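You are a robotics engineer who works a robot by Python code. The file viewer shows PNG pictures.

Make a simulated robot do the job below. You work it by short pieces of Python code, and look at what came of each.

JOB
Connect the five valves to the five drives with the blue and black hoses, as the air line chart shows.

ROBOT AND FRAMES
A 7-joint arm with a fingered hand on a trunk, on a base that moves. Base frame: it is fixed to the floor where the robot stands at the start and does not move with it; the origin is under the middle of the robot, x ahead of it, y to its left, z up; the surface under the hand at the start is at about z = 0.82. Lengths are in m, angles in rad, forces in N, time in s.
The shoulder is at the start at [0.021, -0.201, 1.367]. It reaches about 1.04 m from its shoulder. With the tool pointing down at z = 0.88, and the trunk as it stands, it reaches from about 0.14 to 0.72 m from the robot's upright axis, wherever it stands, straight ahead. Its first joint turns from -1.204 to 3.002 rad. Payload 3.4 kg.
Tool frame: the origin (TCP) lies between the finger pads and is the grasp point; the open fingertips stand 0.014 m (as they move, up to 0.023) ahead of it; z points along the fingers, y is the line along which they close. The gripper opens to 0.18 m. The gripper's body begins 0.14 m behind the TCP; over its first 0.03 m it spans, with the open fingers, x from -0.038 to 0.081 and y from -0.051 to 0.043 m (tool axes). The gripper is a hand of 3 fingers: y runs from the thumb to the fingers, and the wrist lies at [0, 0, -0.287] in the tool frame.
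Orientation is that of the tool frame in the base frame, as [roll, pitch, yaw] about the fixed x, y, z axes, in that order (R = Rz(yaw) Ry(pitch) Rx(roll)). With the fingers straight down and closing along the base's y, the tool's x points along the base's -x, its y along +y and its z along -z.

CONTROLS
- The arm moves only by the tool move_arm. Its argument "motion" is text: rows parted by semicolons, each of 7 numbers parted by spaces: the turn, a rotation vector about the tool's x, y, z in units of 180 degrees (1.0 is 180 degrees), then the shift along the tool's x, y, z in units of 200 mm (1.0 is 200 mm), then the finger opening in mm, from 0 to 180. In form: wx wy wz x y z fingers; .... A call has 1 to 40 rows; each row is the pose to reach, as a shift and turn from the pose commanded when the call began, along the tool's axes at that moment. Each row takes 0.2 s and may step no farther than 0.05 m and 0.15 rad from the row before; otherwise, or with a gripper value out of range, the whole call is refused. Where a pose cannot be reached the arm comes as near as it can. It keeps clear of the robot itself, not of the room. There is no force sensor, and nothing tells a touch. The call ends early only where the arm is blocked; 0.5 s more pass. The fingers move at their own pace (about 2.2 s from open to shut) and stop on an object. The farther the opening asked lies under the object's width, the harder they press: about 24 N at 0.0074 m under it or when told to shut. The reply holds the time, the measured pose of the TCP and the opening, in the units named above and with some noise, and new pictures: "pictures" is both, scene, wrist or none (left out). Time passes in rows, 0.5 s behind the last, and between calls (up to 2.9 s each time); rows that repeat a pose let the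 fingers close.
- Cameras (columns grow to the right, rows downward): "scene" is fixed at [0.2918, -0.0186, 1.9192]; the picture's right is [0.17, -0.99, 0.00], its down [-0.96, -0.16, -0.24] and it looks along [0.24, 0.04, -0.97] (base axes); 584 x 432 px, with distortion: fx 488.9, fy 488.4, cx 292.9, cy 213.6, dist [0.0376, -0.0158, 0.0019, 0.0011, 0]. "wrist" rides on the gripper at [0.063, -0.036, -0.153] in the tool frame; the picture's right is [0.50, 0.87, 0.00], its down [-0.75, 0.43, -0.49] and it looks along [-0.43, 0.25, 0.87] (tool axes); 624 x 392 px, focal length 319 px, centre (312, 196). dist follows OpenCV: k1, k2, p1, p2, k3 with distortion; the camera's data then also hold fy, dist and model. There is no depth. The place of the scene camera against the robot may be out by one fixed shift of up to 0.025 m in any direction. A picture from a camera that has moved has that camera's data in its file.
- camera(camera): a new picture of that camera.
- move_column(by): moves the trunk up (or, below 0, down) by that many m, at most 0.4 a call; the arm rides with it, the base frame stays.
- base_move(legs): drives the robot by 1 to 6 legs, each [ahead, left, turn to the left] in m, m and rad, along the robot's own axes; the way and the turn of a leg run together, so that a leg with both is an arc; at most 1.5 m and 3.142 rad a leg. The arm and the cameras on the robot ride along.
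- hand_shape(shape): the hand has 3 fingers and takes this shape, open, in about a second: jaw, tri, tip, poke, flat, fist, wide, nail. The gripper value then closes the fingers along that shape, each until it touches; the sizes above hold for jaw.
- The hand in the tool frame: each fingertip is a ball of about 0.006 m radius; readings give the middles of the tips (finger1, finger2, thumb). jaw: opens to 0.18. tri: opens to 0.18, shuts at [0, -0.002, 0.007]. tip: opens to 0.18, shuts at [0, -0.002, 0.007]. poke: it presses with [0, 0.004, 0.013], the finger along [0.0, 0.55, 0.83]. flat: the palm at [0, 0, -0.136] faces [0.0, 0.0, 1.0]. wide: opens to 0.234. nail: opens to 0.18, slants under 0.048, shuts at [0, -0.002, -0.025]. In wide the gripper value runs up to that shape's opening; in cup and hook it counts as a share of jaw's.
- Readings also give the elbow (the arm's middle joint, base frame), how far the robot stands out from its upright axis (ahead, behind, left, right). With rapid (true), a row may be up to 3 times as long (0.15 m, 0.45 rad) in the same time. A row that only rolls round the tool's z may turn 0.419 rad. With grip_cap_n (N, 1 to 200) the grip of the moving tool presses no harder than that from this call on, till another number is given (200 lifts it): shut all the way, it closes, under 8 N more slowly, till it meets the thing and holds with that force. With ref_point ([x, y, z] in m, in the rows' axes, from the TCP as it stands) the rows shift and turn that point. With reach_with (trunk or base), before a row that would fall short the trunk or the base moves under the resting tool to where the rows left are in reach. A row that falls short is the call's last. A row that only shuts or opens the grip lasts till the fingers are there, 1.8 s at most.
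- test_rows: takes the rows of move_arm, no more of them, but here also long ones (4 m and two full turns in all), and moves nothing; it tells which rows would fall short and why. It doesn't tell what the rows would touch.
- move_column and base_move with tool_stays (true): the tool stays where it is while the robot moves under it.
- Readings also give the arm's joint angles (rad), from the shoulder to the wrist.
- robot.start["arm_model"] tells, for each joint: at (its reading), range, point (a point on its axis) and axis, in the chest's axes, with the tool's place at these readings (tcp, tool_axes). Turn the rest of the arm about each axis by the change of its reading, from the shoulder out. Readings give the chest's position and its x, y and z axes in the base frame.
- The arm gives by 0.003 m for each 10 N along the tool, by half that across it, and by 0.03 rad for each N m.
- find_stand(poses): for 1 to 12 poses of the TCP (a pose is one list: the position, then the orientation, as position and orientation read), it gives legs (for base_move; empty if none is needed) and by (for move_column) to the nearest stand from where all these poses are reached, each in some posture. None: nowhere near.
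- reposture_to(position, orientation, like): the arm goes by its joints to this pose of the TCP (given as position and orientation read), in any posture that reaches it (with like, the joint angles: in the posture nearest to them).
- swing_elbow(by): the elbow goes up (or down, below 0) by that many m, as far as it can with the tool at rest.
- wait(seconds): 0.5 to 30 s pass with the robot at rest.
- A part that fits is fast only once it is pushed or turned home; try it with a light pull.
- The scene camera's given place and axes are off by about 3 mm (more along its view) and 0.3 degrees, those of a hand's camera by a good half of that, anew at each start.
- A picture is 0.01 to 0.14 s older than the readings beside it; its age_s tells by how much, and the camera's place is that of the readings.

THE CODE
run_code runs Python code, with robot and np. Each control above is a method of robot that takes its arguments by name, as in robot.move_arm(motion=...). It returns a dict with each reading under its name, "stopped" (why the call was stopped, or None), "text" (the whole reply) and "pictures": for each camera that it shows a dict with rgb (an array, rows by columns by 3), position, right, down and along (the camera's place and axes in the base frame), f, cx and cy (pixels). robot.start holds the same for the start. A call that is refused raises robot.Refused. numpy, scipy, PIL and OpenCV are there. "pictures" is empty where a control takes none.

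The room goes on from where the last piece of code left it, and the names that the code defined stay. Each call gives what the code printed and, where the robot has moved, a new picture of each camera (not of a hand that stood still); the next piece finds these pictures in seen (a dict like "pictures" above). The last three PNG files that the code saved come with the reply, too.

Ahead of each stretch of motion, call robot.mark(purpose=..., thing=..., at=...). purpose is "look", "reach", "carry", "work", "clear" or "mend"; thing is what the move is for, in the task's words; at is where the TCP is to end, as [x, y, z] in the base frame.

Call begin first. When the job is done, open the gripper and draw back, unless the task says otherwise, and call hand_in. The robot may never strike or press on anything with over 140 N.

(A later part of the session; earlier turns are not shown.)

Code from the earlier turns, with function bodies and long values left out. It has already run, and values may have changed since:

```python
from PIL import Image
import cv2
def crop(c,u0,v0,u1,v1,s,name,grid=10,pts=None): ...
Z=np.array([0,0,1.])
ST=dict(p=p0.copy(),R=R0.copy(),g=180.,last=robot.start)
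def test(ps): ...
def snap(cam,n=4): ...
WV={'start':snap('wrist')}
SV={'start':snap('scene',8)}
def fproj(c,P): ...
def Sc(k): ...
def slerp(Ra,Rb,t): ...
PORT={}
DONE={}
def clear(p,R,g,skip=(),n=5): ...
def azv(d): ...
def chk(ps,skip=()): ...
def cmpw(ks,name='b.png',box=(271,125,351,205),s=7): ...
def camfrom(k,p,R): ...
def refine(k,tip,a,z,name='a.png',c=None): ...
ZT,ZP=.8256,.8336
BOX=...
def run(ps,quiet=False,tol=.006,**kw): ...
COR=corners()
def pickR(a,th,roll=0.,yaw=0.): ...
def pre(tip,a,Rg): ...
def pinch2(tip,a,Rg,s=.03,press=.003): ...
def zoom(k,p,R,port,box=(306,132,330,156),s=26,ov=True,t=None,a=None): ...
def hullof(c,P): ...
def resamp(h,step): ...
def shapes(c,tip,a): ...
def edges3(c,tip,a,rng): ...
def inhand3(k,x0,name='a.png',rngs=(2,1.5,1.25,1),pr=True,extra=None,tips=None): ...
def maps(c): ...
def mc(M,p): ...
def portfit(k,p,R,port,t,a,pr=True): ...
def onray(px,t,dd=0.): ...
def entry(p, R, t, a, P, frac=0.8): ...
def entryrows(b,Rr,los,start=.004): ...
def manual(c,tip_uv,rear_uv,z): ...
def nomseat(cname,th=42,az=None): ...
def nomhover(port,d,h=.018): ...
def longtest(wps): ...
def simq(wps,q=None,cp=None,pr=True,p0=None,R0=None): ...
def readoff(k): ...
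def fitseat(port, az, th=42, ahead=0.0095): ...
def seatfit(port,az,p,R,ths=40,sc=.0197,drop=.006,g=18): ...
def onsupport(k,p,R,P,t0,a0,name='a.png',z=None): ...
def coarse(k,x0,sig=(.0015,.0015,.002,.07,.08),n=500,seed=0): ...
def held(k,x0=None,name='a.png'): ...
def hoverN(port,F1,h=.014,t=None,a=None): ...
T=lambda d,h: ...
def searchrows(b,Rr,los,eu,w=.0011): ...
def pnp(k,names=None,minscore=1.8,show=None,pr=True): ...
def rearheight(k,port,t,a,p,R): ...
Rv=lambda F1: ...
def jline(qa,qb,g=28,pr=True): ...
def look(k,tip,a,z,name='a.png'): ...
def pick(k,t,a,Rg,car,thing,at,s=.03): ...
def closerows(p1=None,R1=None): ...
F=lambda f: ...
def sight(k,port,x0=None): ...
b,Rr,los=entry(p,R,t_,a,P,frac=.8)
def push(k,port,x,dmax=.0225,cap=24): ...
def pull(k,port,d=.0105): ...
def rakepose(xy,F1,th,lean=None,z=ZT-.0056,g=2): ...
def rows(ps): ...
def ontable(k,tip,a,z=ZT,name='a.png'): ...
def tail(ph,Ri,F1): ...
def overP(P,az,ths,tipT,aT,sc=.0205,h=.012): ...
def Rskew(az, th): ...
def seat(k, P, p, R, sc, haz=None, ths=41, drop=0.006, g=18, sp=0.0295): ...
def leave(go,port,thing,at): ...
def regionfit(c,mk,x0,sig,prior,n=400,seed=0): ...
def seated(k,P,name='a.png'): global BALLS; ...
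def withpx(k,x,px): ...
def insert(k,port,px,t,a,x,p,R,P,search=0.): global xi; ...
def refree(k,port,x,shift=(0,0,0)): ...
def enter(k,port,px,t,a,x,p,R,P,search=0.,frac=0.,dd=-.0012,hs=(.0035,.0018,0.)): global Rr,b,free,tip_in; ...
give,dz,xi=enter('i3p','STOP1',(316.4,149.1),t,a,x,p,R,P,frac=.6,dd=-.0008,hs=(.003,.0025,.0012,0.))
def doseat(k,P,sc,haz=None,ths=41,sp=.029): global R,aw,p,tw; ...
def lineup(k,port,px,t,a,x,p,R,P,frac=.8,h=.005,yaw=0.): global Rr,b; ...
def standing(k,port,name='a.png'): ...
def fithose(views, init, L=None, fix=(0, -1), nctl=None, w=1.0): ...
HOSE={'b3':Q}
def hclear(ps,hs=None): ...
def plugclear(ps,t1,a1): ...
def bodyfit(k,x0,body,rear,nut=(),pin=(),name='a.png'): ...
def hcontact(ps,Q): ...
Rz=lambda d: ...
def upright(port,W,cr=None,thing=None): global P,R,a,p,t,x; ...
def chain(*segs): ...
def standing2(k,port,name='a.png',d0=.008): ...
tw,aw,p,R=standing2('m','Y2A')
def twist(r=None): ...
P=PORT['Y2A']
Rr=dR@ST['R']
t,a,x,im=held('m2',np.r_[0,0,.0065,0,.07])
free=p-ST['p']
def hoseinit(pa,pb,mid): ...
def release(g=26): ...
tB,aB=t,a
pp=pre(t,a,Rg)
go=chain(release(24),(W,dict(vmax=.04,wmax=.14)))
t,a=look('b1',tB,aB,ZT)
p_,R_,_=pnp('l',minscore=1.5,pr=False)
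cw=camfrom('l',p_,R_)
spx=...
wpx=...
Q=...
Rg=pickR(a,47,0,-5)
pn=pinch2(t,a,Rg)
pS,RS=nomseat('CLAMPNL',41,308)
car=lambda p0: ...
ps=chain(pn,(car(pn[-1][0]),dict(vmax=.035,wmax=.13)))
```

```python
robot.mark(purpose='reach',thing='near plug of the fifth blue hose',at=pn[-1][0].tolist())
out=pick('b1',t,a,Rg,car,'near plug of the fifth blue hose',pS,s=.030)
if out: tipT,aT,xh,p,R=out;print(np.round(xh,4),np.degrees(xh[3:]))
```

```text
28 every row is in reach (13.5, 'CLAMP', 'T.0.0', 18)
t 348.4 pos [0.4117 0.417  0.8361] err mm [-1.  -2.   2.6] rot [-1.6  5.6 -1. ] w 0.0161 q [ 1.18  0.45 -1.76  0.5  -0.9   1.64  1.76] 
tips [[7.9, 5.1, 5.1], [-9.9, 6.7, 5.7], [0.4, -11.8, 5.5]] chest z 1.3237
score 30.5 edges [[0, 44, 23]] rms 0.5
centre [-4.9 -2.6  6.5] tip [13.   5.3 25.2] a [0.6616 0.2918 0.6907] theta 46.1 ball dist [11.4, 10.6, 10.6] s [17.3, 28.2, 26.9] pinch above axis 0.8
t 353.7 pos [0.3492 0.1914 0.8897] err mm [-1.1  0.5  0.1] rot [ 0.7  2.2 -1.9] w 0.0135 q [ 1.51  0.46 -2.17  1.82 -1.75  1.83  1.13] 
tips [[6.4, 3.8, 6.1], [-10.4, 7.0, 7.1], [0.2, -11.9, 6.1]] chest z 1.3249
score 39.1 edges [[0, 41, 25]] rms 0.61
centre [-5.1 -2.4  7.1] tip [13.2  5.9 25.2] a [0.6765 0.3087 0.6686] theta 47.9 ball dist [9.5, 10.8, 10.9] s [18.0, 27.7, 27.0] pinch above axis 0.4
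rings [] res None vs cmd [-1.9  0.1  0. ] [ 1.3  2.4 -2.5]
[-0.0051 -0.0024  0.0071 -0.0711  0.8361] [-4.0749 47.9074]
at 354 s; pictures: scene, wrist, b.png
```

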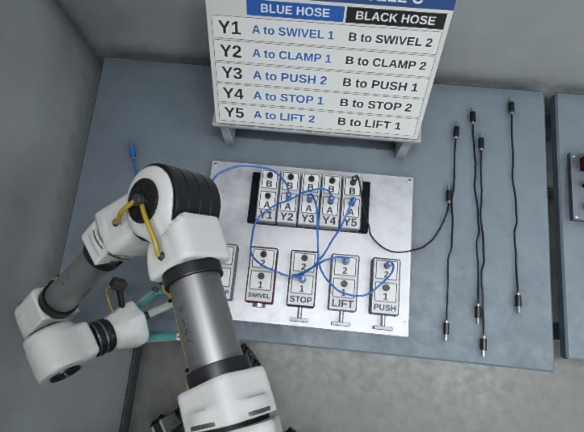

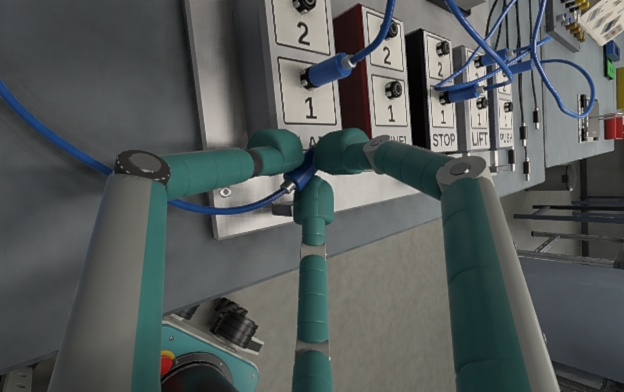

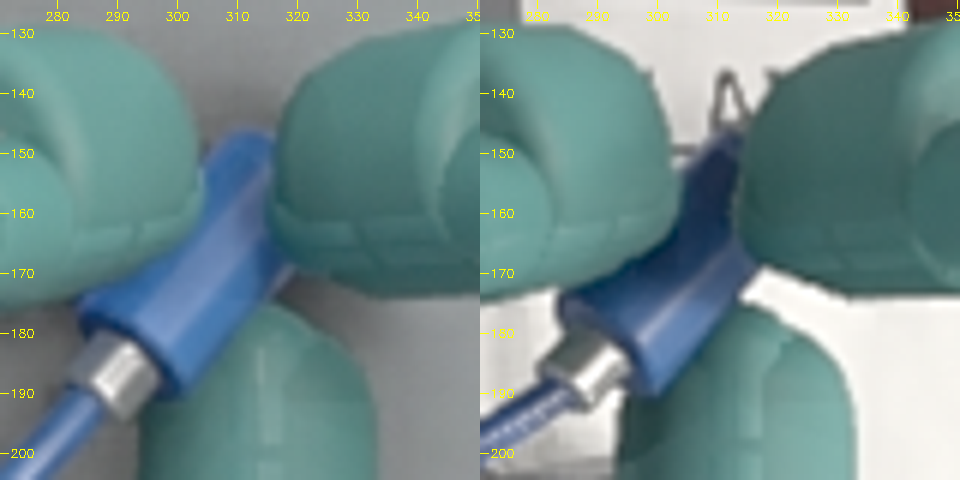

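```python
def findcorner(k,p,R,name):
    c=camfrom(k,p,R);pts=[COR[name+x][0] for x in('NL','FL','FR','NR')]+[PORT[name+'1'],PORT[name+'2']]
    crop(np.clip((WV[k]['f32']/255)**.8*270,0,255).astype(np.uint8),230,0,430,200,5,'c.png',grid=20,pts=fproj(c,np.array(pts)))
p,R,obs=pnp('ab1',minscore=1.0);findcorner('ab1',p,R,'CLAMP')
```

```text
rings ['SWIVEL1', 'SWIVEL2'] res 0.1 vs cmd [-2.1 -0.8  1. ] [ 0.9  2.2 -2.9]
at 354 s; pictures: c.png
```

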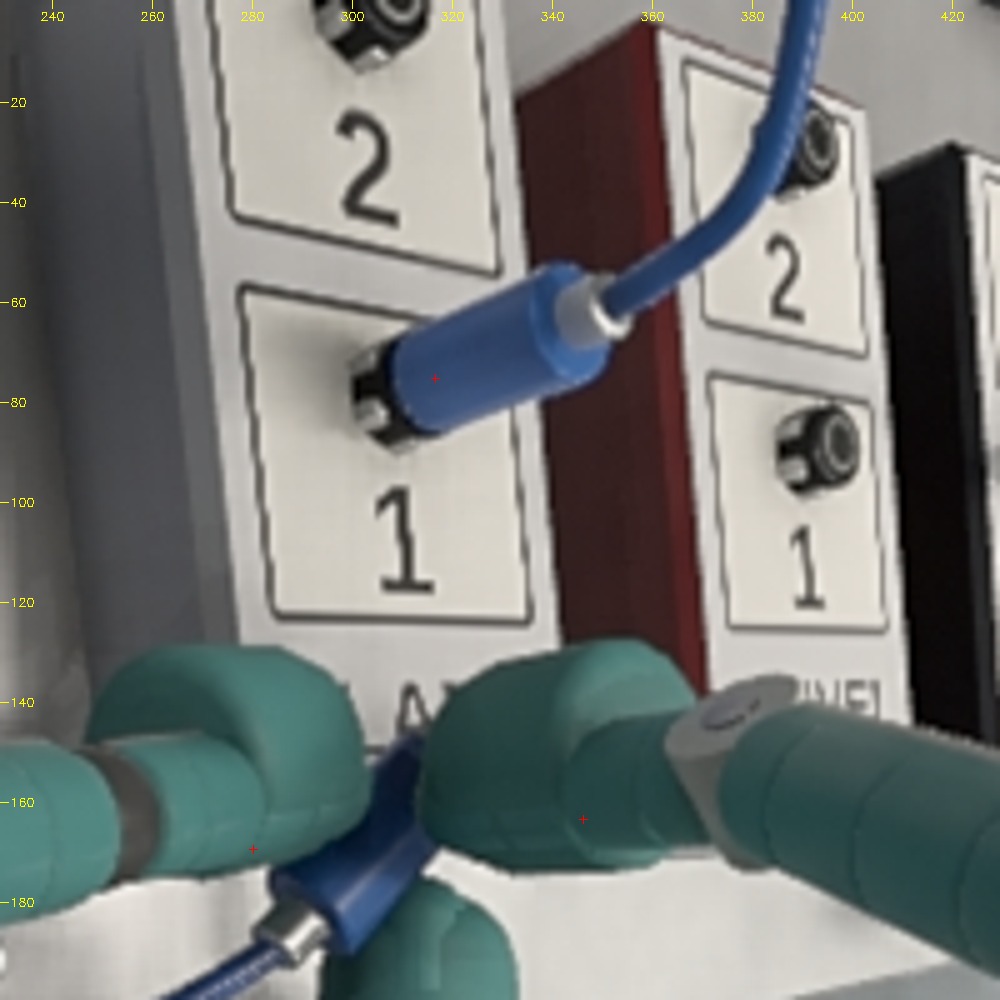

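```python
pts=np.array([COR['CLAMP'+x][0] for x in('NL','FL','FR','NR')])
im=crop(SV['l'],195,235,245,315,12,None)
for q in fproj(Sc('l'),pts): cv2.circle(im,tuple(np.round((q-[195,235]+.5)*12).astype(int).tolist()),4,(255,0,0),-1)
Image.fromarray(im).save('a.png')
p_,R_,_=pnp('kc1',minscore=1.5,pr=False);im=crop(WV['kc1'],290,110,450,250,6,None,grid=20)
for q in fproj(camfrom('kc1',p_,R_),pts): cv2.circle(im,tuple(np.round((q-[290,110]+.5)*6).astype(int).tolist()),4,(255,0,0),-1)
Image.fromarray(im).save('b.png')
```

```text
at 354 s; pictures: a.png, b.png
```

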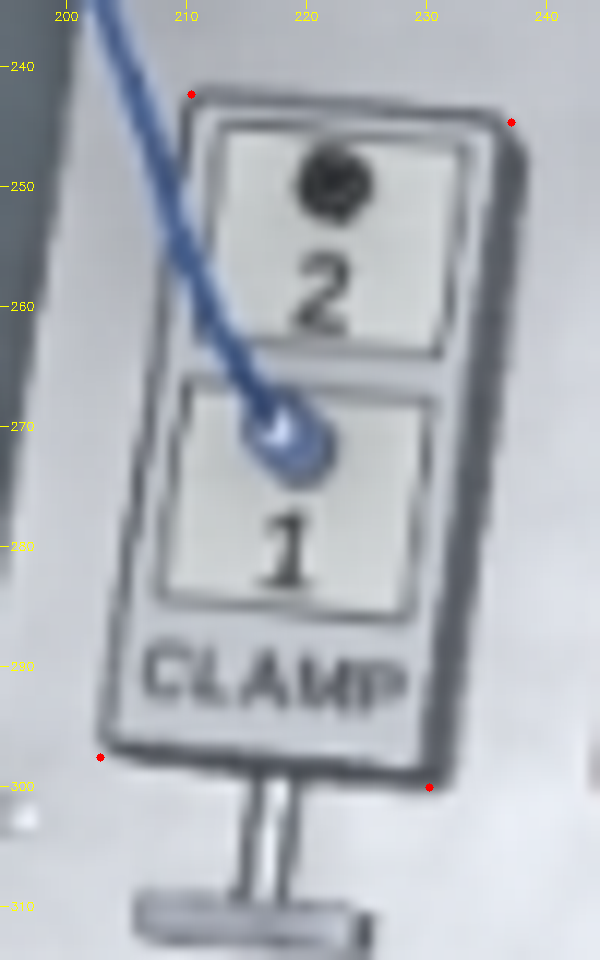

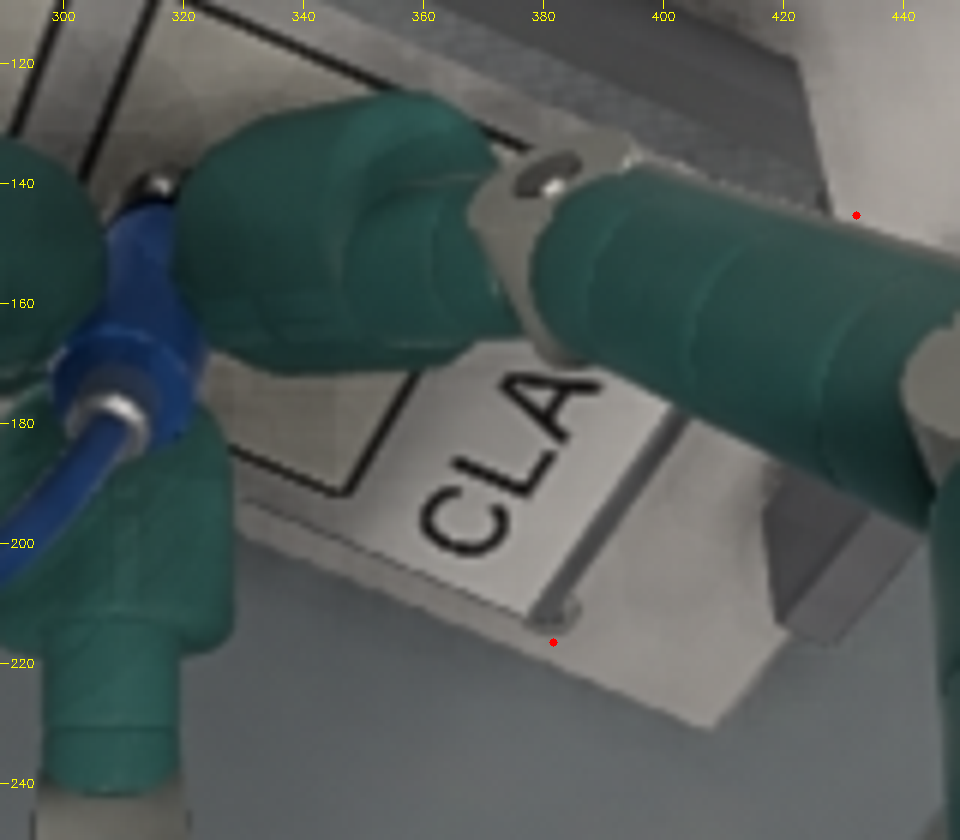

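```python
ok=doseat('b1',COR['CLAMPNL'][0],.029,sp=.0285)
```

```text
hand az -52.2 plug [ 0.66 -0.74  0.12] pinch s 27.3 back 0.2
every row is in reach [(-0.4, 'CLAMProd', 'F2.0.0'), (2.2, 'CLAMP', 'T.0.0'), (26.9, 'plate', 'F2.0.3')]
t 355.5 pos [0.3543 0.1912 0.8713] err mm [0.3 0.6 3. ] rot [-2.1  1.1 -3.4] w 0.0218 q [ 1.48  0.45 -2.19  1.78 -1.78  1.81  1.11] 
tips [[14.0, 7.8, 6.1], [-13.3, 8.8, 6.7], [-0.6, -15.2, 6.5]] chest z 1.3248
rings ['SWIVEL1'] res 0.0 vs cmd [-1.   0.7  3.2] [-2.6  1.7 -4.1]
score 40.6 az -44.8 hand az -52.4 pitch -1.3 support s,left [34.5  0.8] balls s,left,up [[19.9, 1.5, 12.0], [36.0, -11.0, -6.2], [33.2, 16.0, -6.8]]
at 355 s; pictures: scene, wrist, a.png
```

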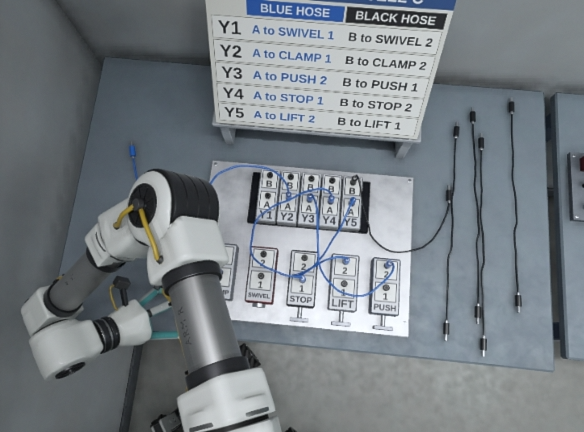

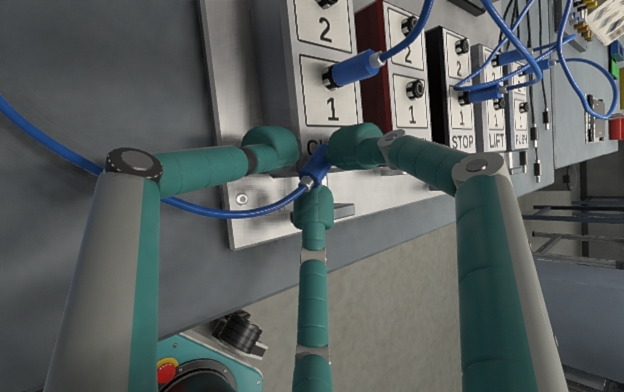

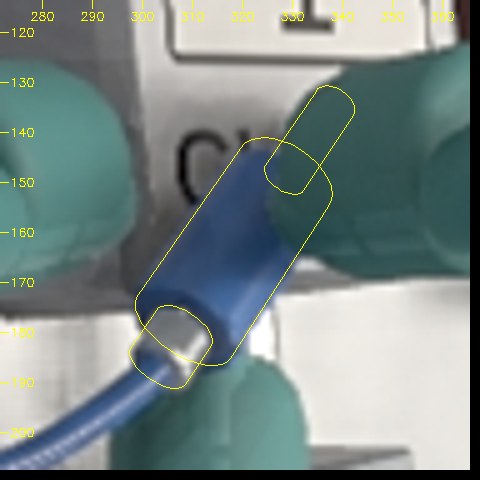

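```python
p0,R0=ST['p'].copy(),ST['R'].copy();f1=p0+R0@WV['sb1']['tips'][0];p1=f1+Rz(4)@(p0-f1)+aw*.0008;R1=Rz(4)@R0
ph,Ri=hoverN('SWIVEL1',312,.013);ph=ph-[-.0008,-.001,0]
W=[(p0+[.012,-.025,.045],slerp(R1,Ri,.35),0),(ph+[-.028,.012,.008],slerp(R1,Ri,.9),0),(ph,Ri,0)]
simq(W+[(ph-Z*.035,Ri,0)]);ps=chain(closerows(p1,R1),(W,dict(vmax=.035,wmax=.12)));print(test(ps)[:200],longtest(W+[(ph-Z*.035,Ri,0)]));hcontact(ps[-6:],HOSE['b3']);print(hclear(ps))
```

```text
[ 1.68  0.86 -2.16  2.12 -1.85  1.59  0.9 ] err 0.0 elbow [0.48 0.03 1.34]
[ 1.72  1.69 -2.06  2.16 -1.68  1.27  0.07] err 0.0 elbow [ 0.37 -0.26  1.31]
[ 1.69  1.75 -2.06  2.02 -1.55  1.2  -0.17] err 0.0 elbow [ 0.36 -0.28  1.31]
[ 1.63  1.7  -2.1   1.98 -1.57  1.09 -0.17] err 0.0 elbow [ 0.37 -0.27  1.31]
every row is in reach
fingertips at the last pose, as now bent (base frame): [[0.425, 0.067, 0.908], [0.4, 0.074, 0.912], [0.42, 0.092, 0.912]] every row is in reach /4
0 [0.375 0.135 0.918] 42 F1.1.0 [ 0.77 -0.56 -0.31]
1 [0.379 0.12  0.921] 28 F1.1.0 [ 0.8  -0.5  -0.35]
2 [0.384 0.106 0.923] 16 F1.1.0 [ 0.83 -0.37 -0.41]
3 [0.391 0.092 0.924] 2 F1.1.0 [ 0.79 -0.3  -0.54]
4 [0.406 0.082 0.92 ] -3 F1.0.8 [-0.66  0.22  0.71]
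5 [0.416 0.078 0.917] 6 F1.0.7 [-0.63  0.25  0.74]
[('b3', np.float64(-3.1), 14, 'F1.0.8', [0.424, 0.058, 0.935]), ('b2', np.float64(24.2), 10, 'T.0.8', [0.413, 0.166, 0.914])]
at 355 s; pictures: scene, wrist
```

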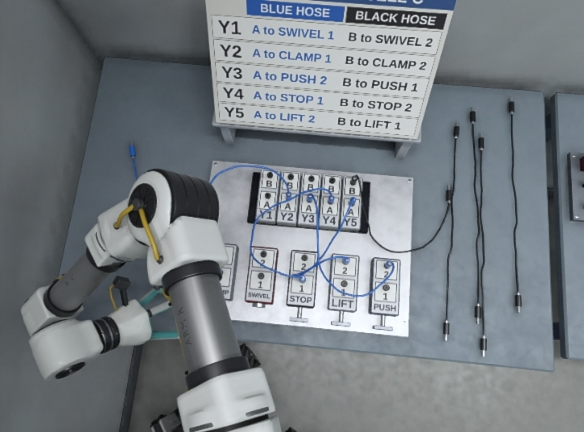

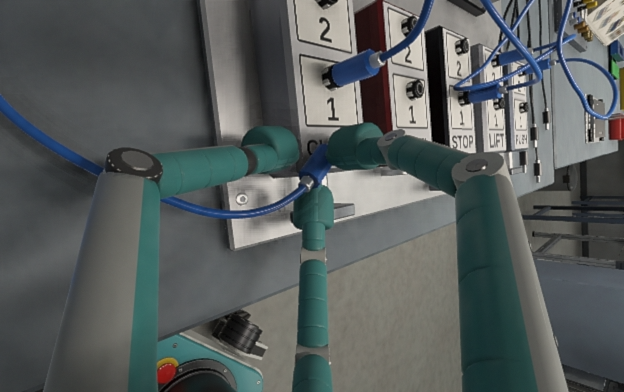

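```python
upright('SWIVEL1',W,cr=closerows(p1,R1))
```

```text
16 every row is in reach
 (11.0, 'CLAMP', 'T.0.0', 0) [0.867, 0.874, 0.881, 0.886, 0.887, 0.887, 0.888, 0.89, 0.89, 0.886, 0.883]
t 357.5 pos [0.3546 0.1892 0.8803] err mm [ 0.9 -0.2 -1. ] rot [3.3 2.3 1.3] w 0.0175 q [ 1.52  0.44 -2.21  1.86 -1.79  1.81  1.12] 
tips [[10.1, 5.4, 5.6], [-8.1, 4.7, 6.6], [0.2, -11.1, 4.6]] chest z 1.3185
closed [ 0.0007 -0.0008  0.004   0.136   0.3502] 44.9 0.0175
t 360.3 pos [0.416  0.0792 0.9165] err mm [-0.4  1.5 -1. ] rot [ 1.  -2.6  2.1] w 0.0156 q [ 1.81  1.76 -2.13  2.06 -1.58  1.25 -0.12] 
tips [[9.8, 5.8, 6.0], [-8.1, 4.4, 6.2], [0.0, -10.5, 6.8]] chest z 1.3182
h n [0, 34, 12, 18] res [0.1, -0.03, 0.0] rms 0.62 tip [ 5.   5.7 30.7] a [0.148 0.238 0.96 ] th 14.4 ball [10.3, 10.4, 10.0] s [23.0, 25.8, 27.5]
score 35.0 tip px [323.2 148.2]
rings ['CLAMP2', 'SWIVEL1', 'SWIVEL2', 'STOP2'] res 0.3 vs cmd [-1.1 -0.7 -0.7] [-0.  -1.8  1.5]
ring points 31 port shift mm [0.18 0.06]
tip-port [-2.3 -3.6 15. ] axis [-0.085 -0.159 -0.984] port px [321.3 132.7]
at 360 s; pictures: scene, wrist, a.png, b.png
```

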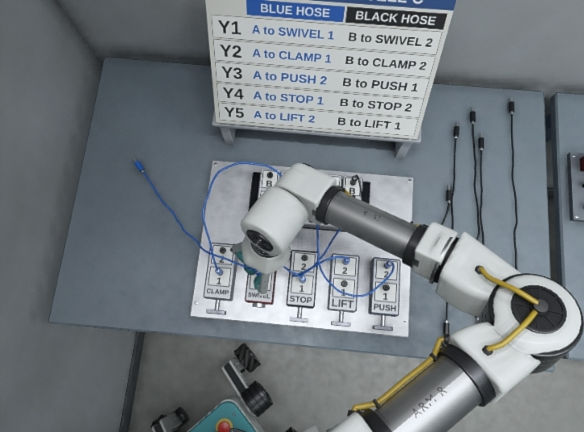

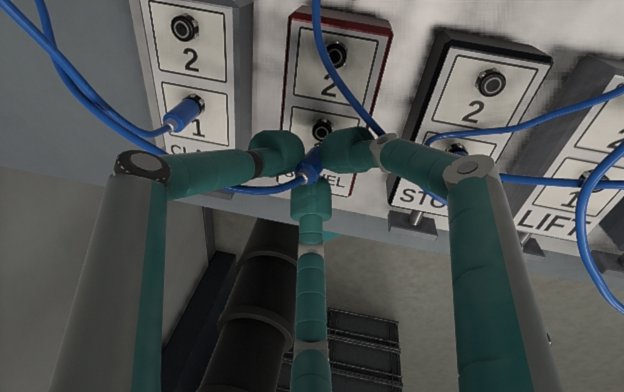

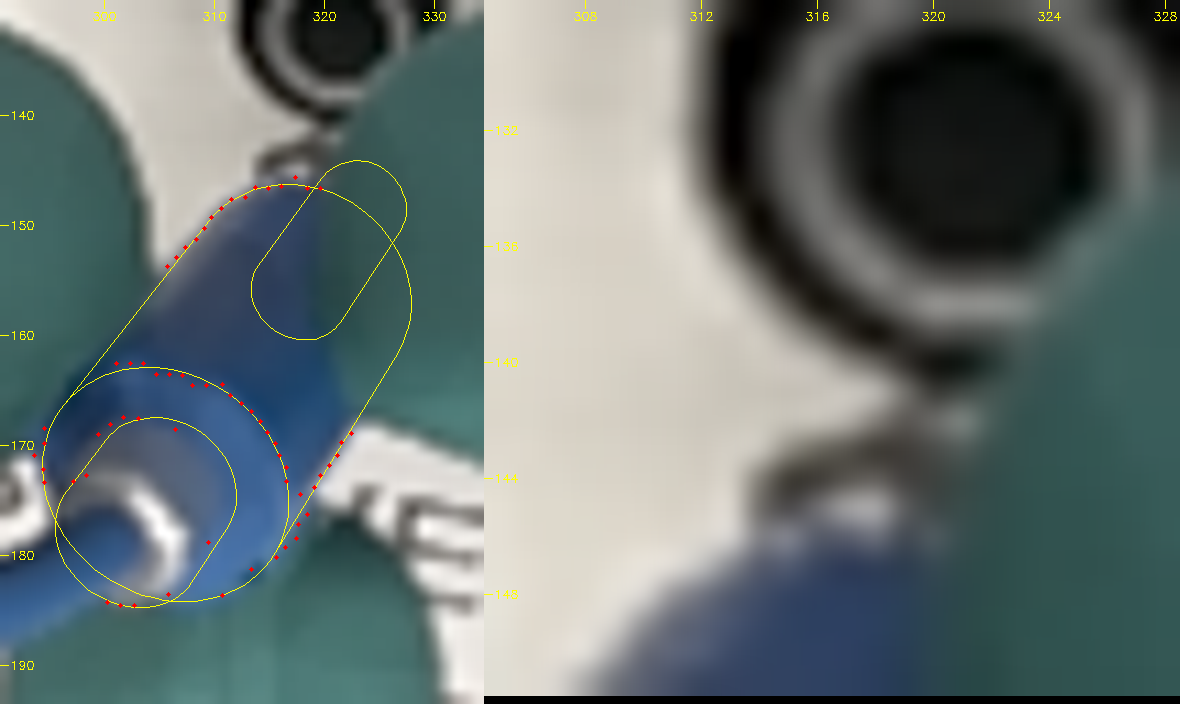

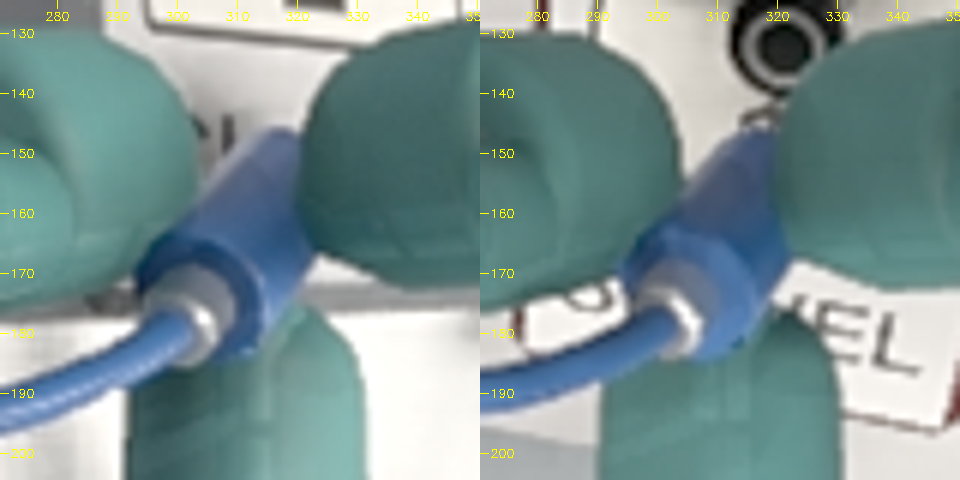

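```python
t,a,x,p,R,P=lineup('h2','SWIVEL1',np.array([323.2,148.2]),t,a,x,p,R,P,frac=.9)
Image.fromarray(zoom('h2',p,R,'SWIVEL1',box=(305,130,333,158),s=25,t=t,a=a)).save('b.png')
```

```text
t 361.3 pos [0.4176 0.0767 0.908 ] err mm [-0.5  0.4  1.4] rot [4.7 1.1 3.3] w 0.0155 q [ 1.79  1.91 -2.14  2.11 -1.62  1.1  -0.24] 
tips [[9.8, 5.8, 6.0], [-8.1, 4.4, 6.2], [0.0, -10.5, 6.8]] chest z 1.3182
h2 n [0, 33, 12, 7] res [0.09, -0.2, -0.08] rms 0.65 tip [ 6.8  6.  30.7] a [0.221 0.241 0.945] th 18.3 ball [10.2, 10.2, 10.1] s [22.7, 26.8, 28.0]
score 33.4 tip px [325.2 146. ]
rings ['CLAMP2', 'STOP2'] res 0.1 vs cmd [-1.7 -1.   0.2] [3.2 1.5 3.4]
ring points 0
tip-port [ 3.  -1.4  4.5] axis [ 0.058 -0.04  -0.998] port px [323.5 146.9]
at 361 s; pictures: scene, wrist, a.png, b.png
```

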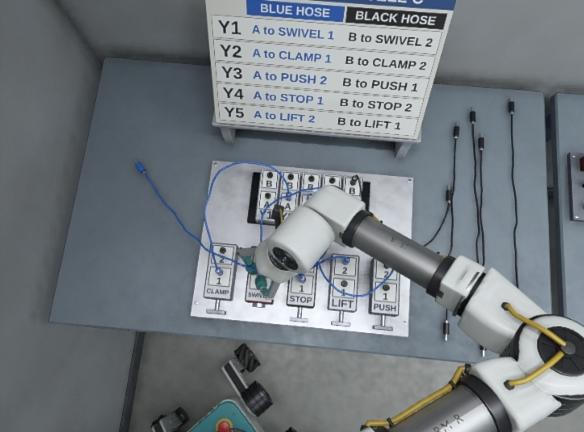

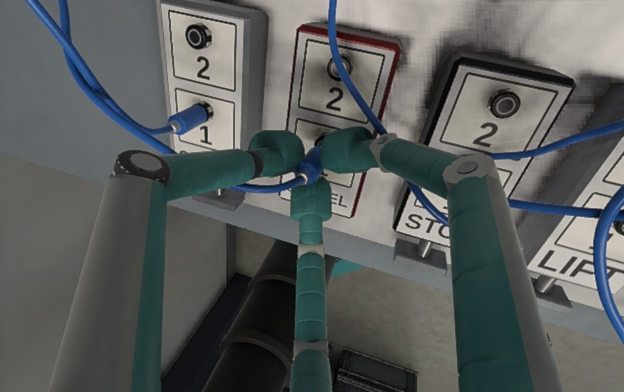

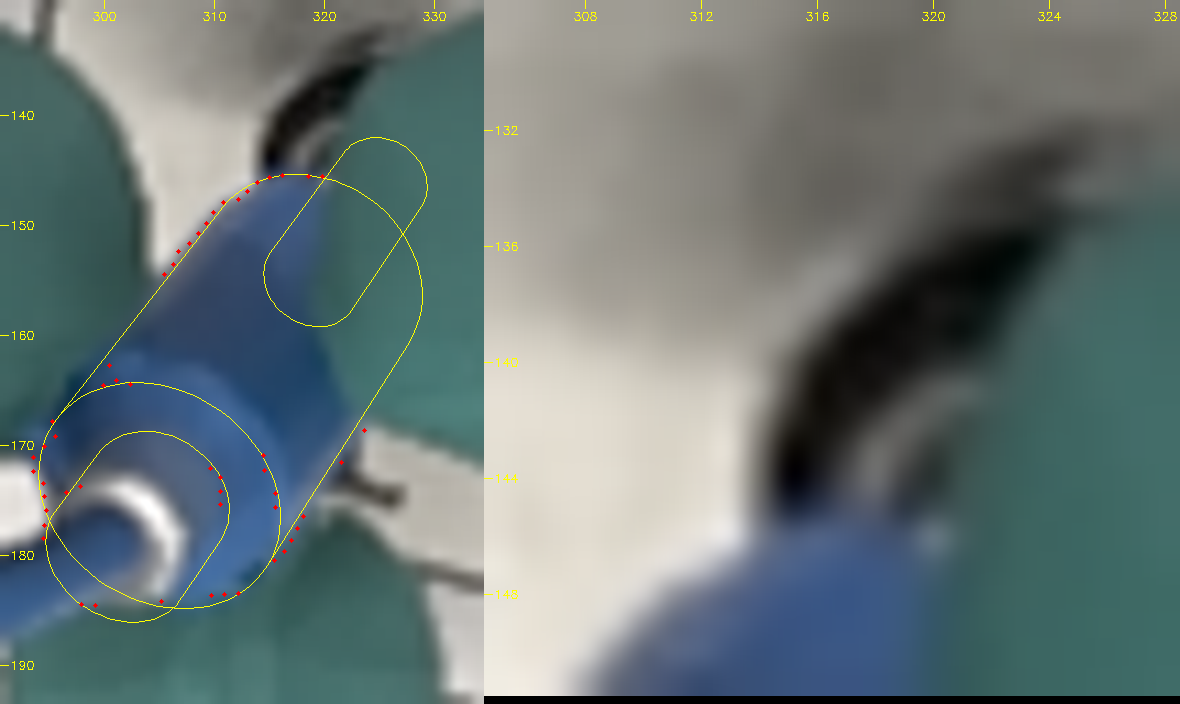

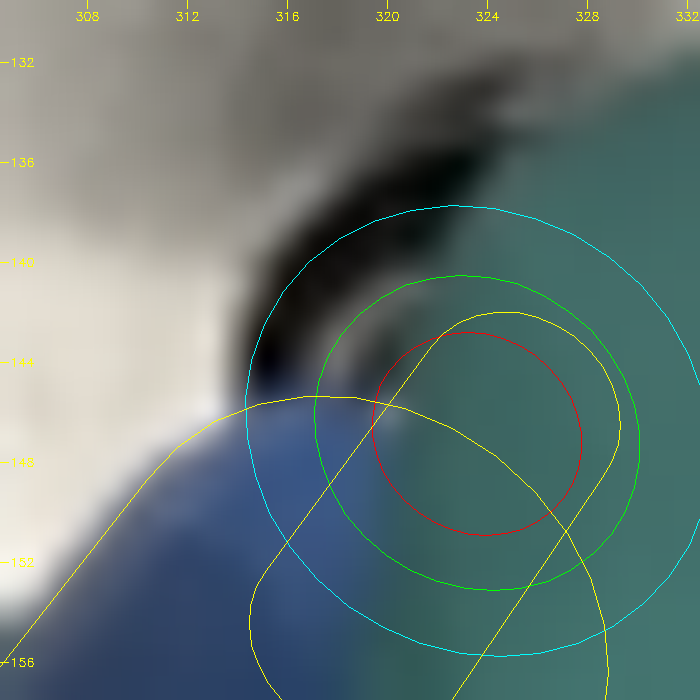

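```python
crop(np.clip((WV['h2']['f32']/255)**.6*300,0,255).astype(np.uint8),288,138,330,192,18,'b.png',grid=4)
t,a,x=bodyfit('h2',x,[(305.3,154.3),(307.3,151.7),(309.8,148.8),(312.3,146.9),(315,145.8),(318,145.5),(322.8,169),(321,172),(317.5,177.5),(315.5,180.3),(312,183),(293.8,171),(294.3,175)],[(303,161.6),(307,162.5),(311,164.7),(314,168),(316,172),(298,163.8)],pin=[(319.4,146)])
print(np.round((p+R@t-P)*1e3,1),R@a)
```

```text
rms 1.05 tip [ 6.1  5.3 28.4] a [0.151 0.244 0.958] px [323.7 147.7] ball [9.2, 11.7, 10.2] s [20.8, 23.6, 25.5]
[ 2.8 -1.2  6.9] [-0.0115 -0.0208 -0.9997]
at 361 s; pictures: b.png, a.png
```

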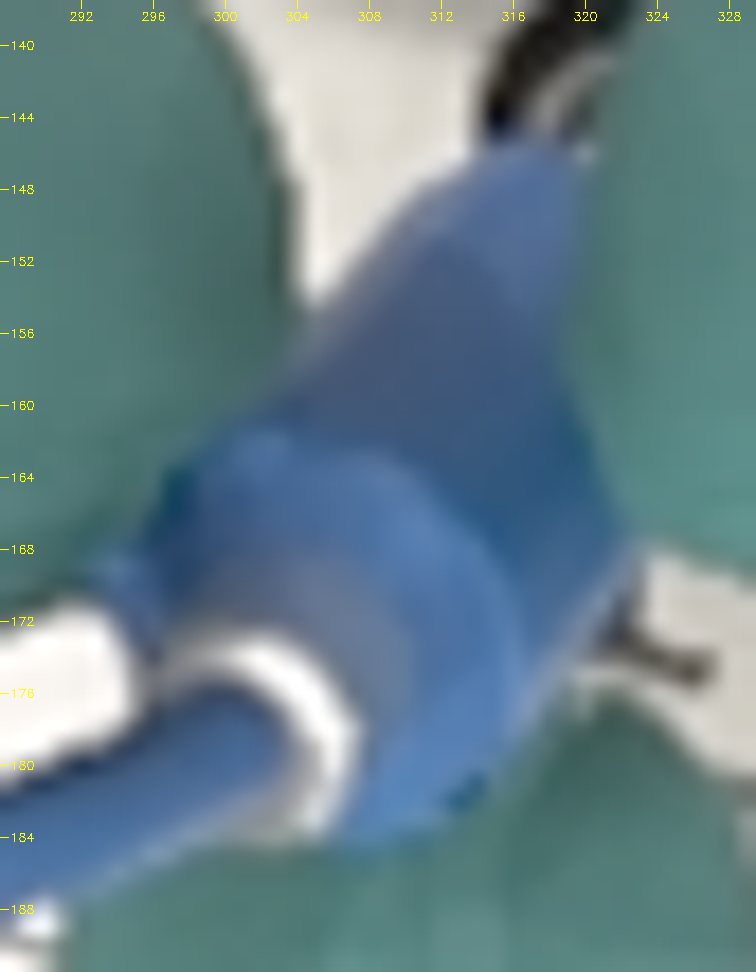

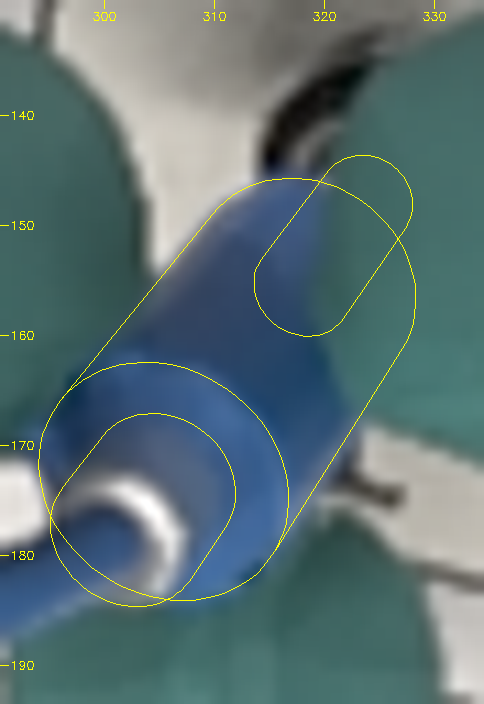

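```python
def state(k):
    WV[k]=snap('wrist',4);p3,R3,_=pnp(k,minscore=1.5,pr=False);g=(p3-ST['p']-free)*1e3;tw_=twist();print(k,'give',np.round(g,1),'twist',tw_);return p3,R3,g,tw_
def home(k,port,x,d1=(.0095,.0135),d2=(.018,.0228),caps=(15,18)):
    run([(b-Z*d,Rr,0) for d in d1],tol=.02,grip_cap_n=caps[0],quiet=True);p3,R3,g,tw_=state('j1'+k)
    if np.hypot(*g[:2])>2.5 or np.abs(tw_).max()>24: cmpw([list(WV)[-2],'j1'+k],'a.png',box=(294,124,334,190),s=8);print('FINGERS UNEVEN');return False
    run([(b-Z*d,Rr,0) for d in d2],tol=.02,grip_cap_n=caps[1],quiet=True);p3,R3,g,tw_=state('j'+k)
    t2,a2,x2,im=held('j'+k,x-[0,0,.002,0,0],name=None);print('tip-port',np.round((p3+R3@t2-PORT[port])*1e3,1));rearheight('j'+k,port,t2,a2,p3,R3)
    cmpw(['j1'+k,'j'+k,'i5d'],'a.png',box=(294,124,334,190),s=8);return True
def insert(k,port,px,t,a,x,p,R,P,search=0.):
    global xi
    give,dz,xi=enter('i'+k,port,px,t,a,x,p,R,P,search)
    if dz<-.0036 and xi[2]>x[2]-.0022 and give<2.6e-3: return home(k,port,xi)
    print('NOT SURE IT IS IN');return False
px=np.array([323.8,147.4]);x=np.r_[.0013,-.0005,.0045,x[3],x[4]];t,a,x=withpx('h2',x,px);print(np.round((p+R@t-P)*1e3,1))
ok=insert('s1','SWIVEL1',px,t,a,x,p,R,P,search=.0007)
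```

```text
h2 n [0, 30, 10, 16] res [0.26, -0.11, 0.05] rms 0.71 tip [ 5.4  5.9 31.2] a [0.159 0.237 0.958] th 14.9 ball [10.2, 10.5, 10.1] s [23.5, 26.4, 28.1]
[ 1.7 -0.8  4.2]
t 363.4 pos [0.4155 0.0777 0.8971] err mm [-0.4  0.5  0.7] rot [4.7 1.1 3.3] w 0.0147 q [ 1.78  1.89 -2.17  2.1  -1.63  1.06 -0.23] 
tips [[9.8, 5.8, 6.0], [-7.3, 2.8, 6.0], [-0.6, -10.2, 6.5]] chest z 1.3189
is1 n [0, 31, 17, 14] res [0.24, -0.04, 0.14] rms 0.67 tip [ 5.7  4.6 30.1] a [0.145 0.204 0.968] th 13.2 ball [9.6, 9.9, 9.9] s [22.4, 25.5, 26.7]
score 35.8 tip px [322.4 146.7]
give mm [ 0.7 -0.4  0.5] plug moved in hand [ 0.3 -1.2 -1.1] tip-port [ 1.   0.5 -4.2]
is1 rear disc px [306.4 173.3] depth of pin mm 6.2 miss 0.1
j1s1 give [ 1.  -0.5  3.5] twist [ 5.  6. -1.]
js1 give [ 0.8 -0.6  6.5] twist [14. 17.  3.]
js1 n [0, 29, 17, 2] res [0.0, -0.11, -0.29] rms 0.59 tip [ 5.3  4.6 28. ] a [0.185 0.223 0.957] th 15.9 ball [8.7, 8.7, 8.8] s [20.8, 25.1, 26.1]
score 32.4 tip px [322.  148.5]
tip-port [  0.9   0.1 -14. ]
js1 rear disc px [303.2 177. ] depth of pin mm 13.5 miss 0.3
at 365 s; pictures: scene, wrist, b.png, a.png
```

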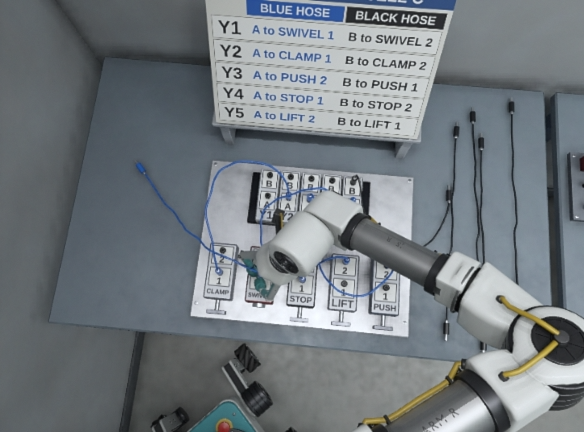

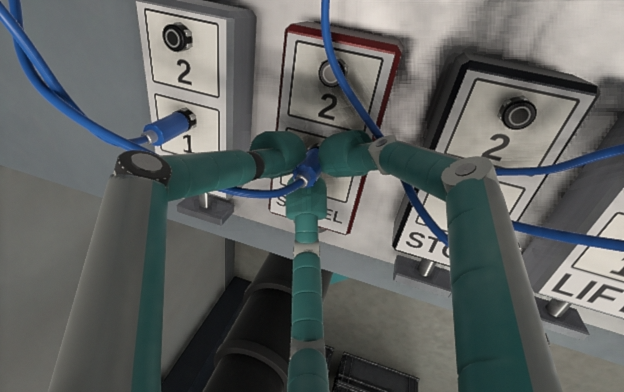

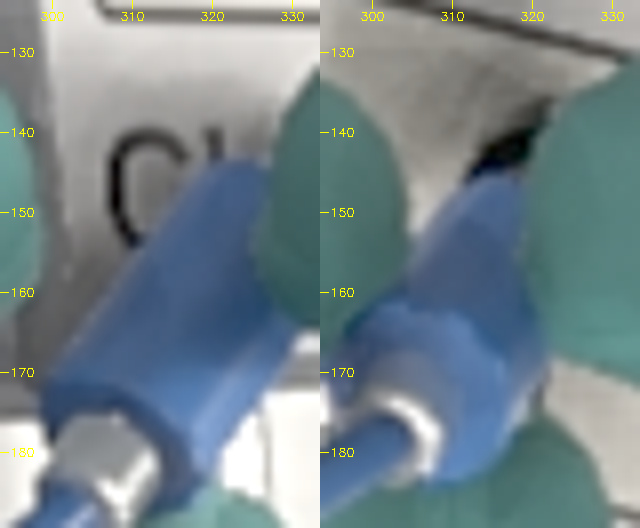

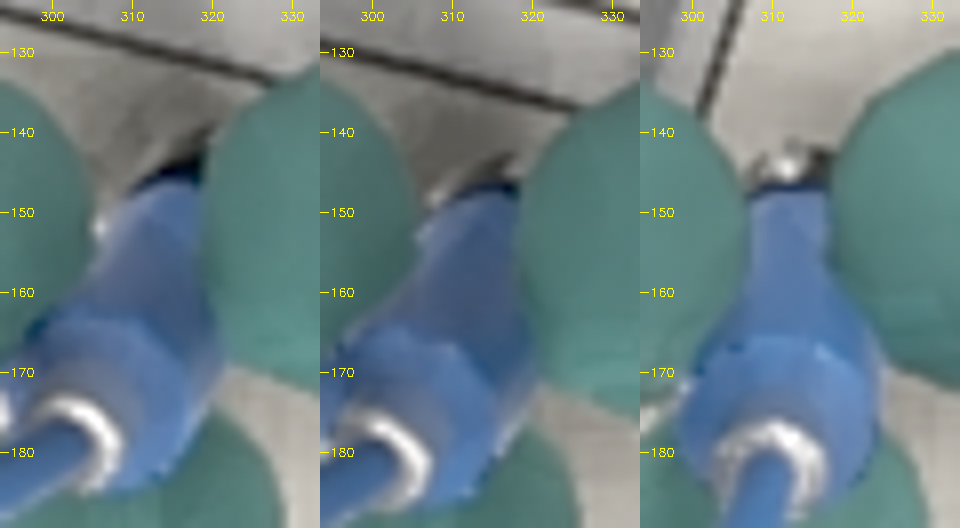

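```python
def pull(k,port,d=.0115):
    r=run([(b-Z*q,Rr,0) for q in(.0165,d)],tol=.02,quiet=True,grip_cap_n=15);state(k);cmpw([list(WV)[-2],k],box=(294,124,334,190),s=6)
pull('ks1','SWIVEL1')
SV['n']=snap('scene',6);t,a=manual(Sc('n'),(134.5,158),(143.5,172.5),ZT);t,a=refine('n',t,a,ZT,c=Sc('n'));print(np.degrees(np.arctan2(a[1],a[0])));crop(SV['n'],120,140,330,310,5,'c.png')
```

```text
ks1 give [ 0.9 -0.7 -2.8] twist [ 7. 11.  2.]
edges [[0, 18, 8]] rms 0.37
plug [0.6396 0.4201 0.8256] [0.6853 0.7282 0.    ] moved mm [-2.7 -2.1] deg 4.0
46.73709984664928
at 366 s; pictures: scene, wrist, b.png, a.png, c.png
```

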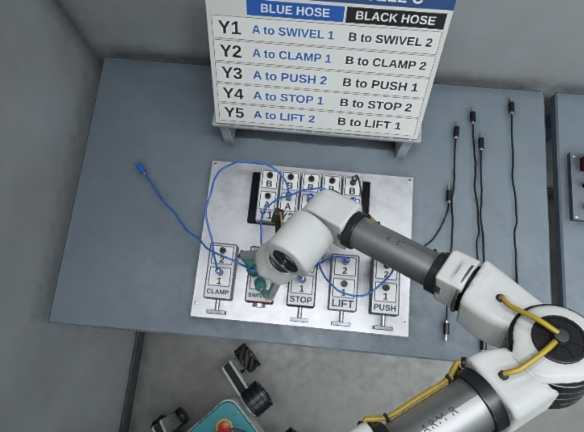

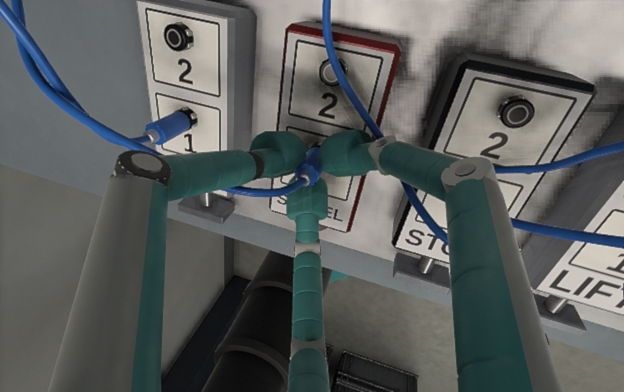

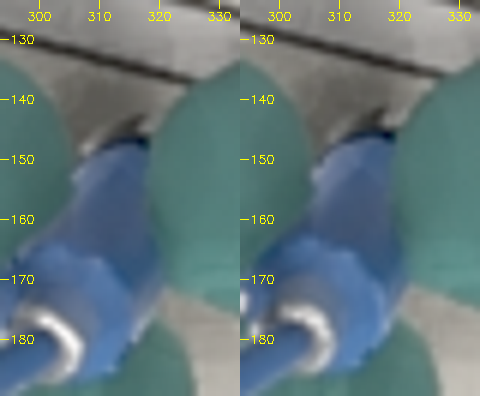

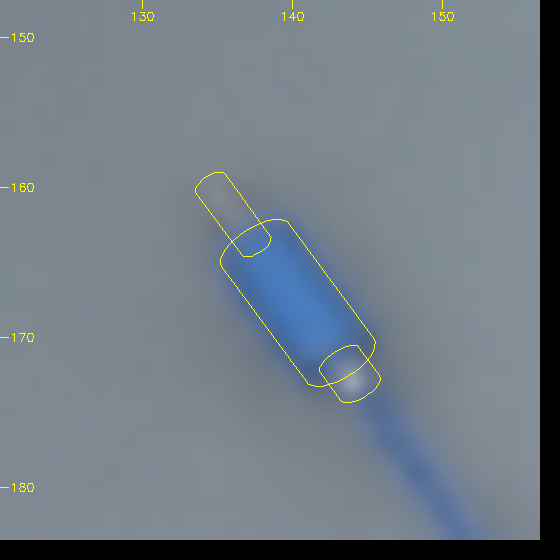

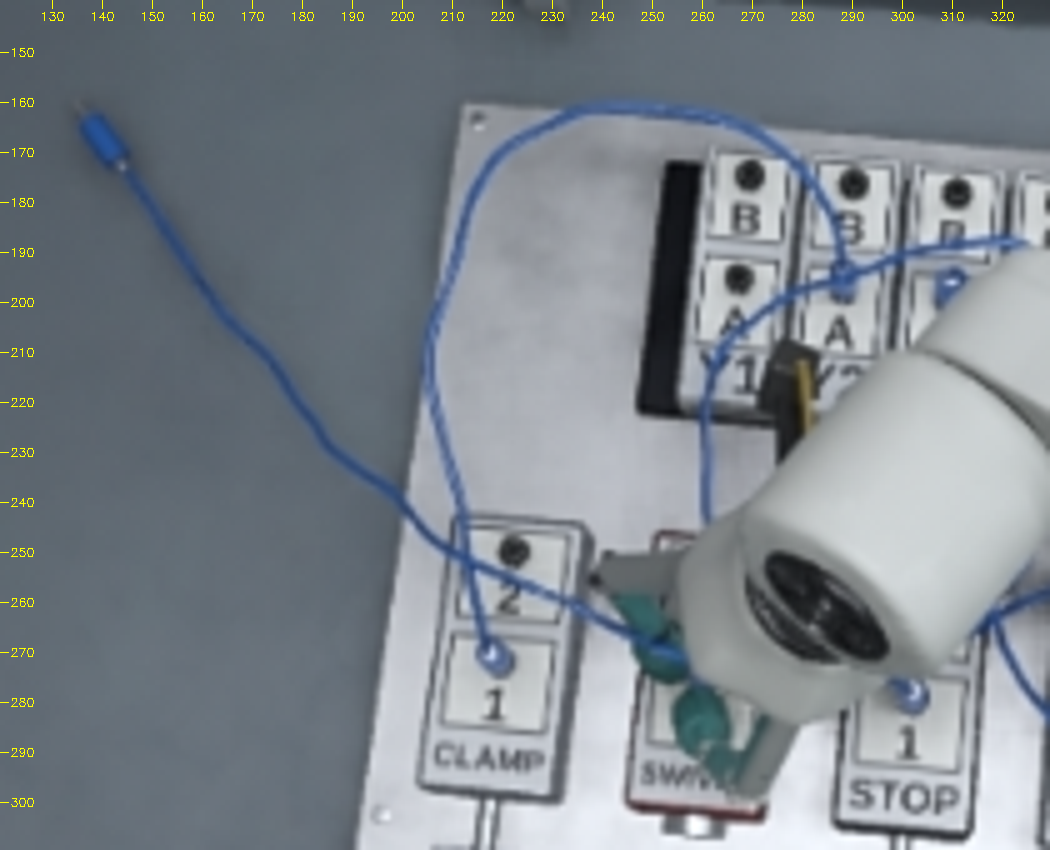

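```python
DONE['SWIVEL1']='blue'
tB,aB=t+a*.001,a;Rg=pickR(a,45,0,-5);pp=pre(tB,a,Rg);p0,R0=ST['p'].copy(),ST['R'].copy()
Ru=slerp(R0,pickR(azv(330),85),.7)
W=[(p0+[.002,.002,.05],R0,24),(p0+[.02,.03,.135],Ru,26),(np.array([.53,.25,1.04]),pickR(azv(10),70),26),(pp+[-.01,-.015,.07],pickR(azv(38),52),26),(pp,Rg,26)]
simq(W);go=chain(release(24),(W,dict(vmax=.04,wmax=.14)));s=test(go);print(s[:200],len(go),chk(go[4:]),hclear(go[7:]));print([np.round(g[0],3).tolist() for g in go[:9]])
if s.startswith('every'):
    robot.mark(purpose='clear',thing='blue plug in SWIVEL 1',at=go[6][0].tolist());run(go[:7],tol=.02);WV['l']=snap('wrist');SV['l']=snap('scene');d=standing('l','SWIVEL1')
```

```text
[ 1.65  1.9  -1.93  2.13 -1.54  1.14 -0.23] err 0.0 elbow [ 0.32 -0.32  1.29]
[ 1.7   1.67 -1.68  2.16 -1.58  1.54 -0.13] err 0.0 elbow [ 0.39 -0.26  1.31]
[ 1.72  1.25 -1.68  1.97 -1.87  1.52 -0.69] err 0.0 elbow [ 0.46 -0.12  1.33]
[ 1.49  1.09 -1.78  1.76 -2.3   0.94 -0.93] err 0.0 elbow [ 0.48 -0.06  1.29]
[ 1.33  1.04 -1.78  1.69 -2.62  0.78 -0.74] err 0.0 elbow [ 0.48 -0.05  1.25]
every row is in reach
fingertips at the last pose, as now bent (base frame): [[0.623, 0.399, 0.857], [0.618, 0.388, 0.844], [0.608, 0.399, 0.846]] 21 (19.3, 'table', 'T.0.3', 16) [('b3', np.float64(88.2), 0, 'F2.0.0', [0.438, 0.088, 0.929]), ('b2', np.float64(42.9), 7, 'F2.1.0', [0.544, 0.207, 0.975])]
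[[0.416, 0.077, 0.888], [0.416, 0.077, 0.889], [0.416, 0.077, 0.902], [0.417, 0.078, 0.921], [0.422, 0.085, 0.958], [0.429, 0.097, 0.993], [0.438, 0.111, 1.021], [0.452, 0.132, 1.027], [0.467, 0.154, 1.03]]
t 368.3 pos [0.4389 0.1107 1.0201] err mm [ 0.4 -0.4 -0.4] rot [-0.1 -0.1 -4.5] w 0.0255 q [ 1.69  1.66 -1.66  2.17 -1.59  1.54 -0.13] 
tips [[16.0, 9.5, 6.4], [-17.3, 8.7, 7.0], [0.6, -19.1, 7.1]] chest z 1.3065
rings [] res None vs cmd [-0.4 -1.6  0.6] [ 0.3 -0.5 -3.6]
l SWIVEL1 depth mm -2.9 tilt [0.015 0.002] score 3.7
at 368 s; pictures: scene, wrist, a.png
```

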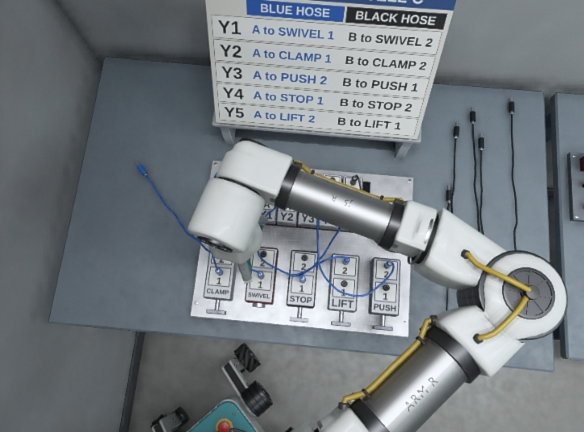

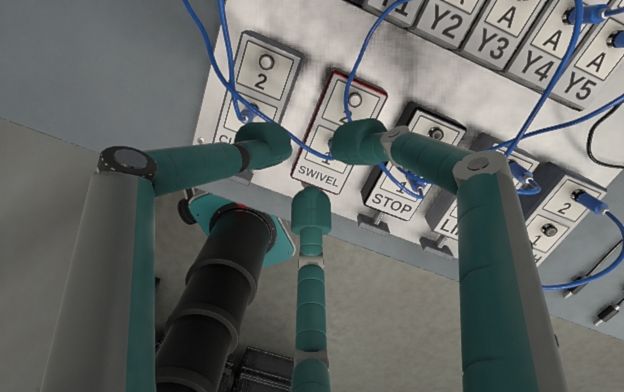

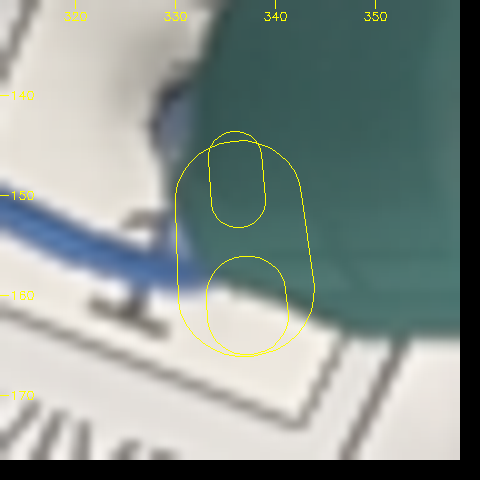

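```python
robot.mark(purpose='reach',thing='far plug of the fifth blue hose',at=pp.tolist());run(go[7:])
WV['b1f']=snap('wrist');t,a=look('b1f',tB,aB,ZT);SV['n']=snap('scene');crop(SV['n'],120,140,330,310,5,'c.png')
```

```text
t 371.5 pos [0.6135 0.3912 0.8527] err mm [-0.7 -1.6 -1. ] rot [-0.4  4.1 -1.1] w 0.0255 q [ 1.33  1.05 -1.77  1.73 -2.62  0.81 -0.74] 
tips [[16.0, 9.5, 6.4], [-17.3, 8.7, 7.0], [0.6, -19.1, 7.1]] chest z 1.3081
edges [[24, 53, 22]] rms 0.41
plug [0.6371 0.4191 0.8256] [0.6716 0.7409 0.    ] moved mm [-2.8 -2. ] deg 1.1
at 371 s; pictures: scene, wrist, a.png, c.png
```

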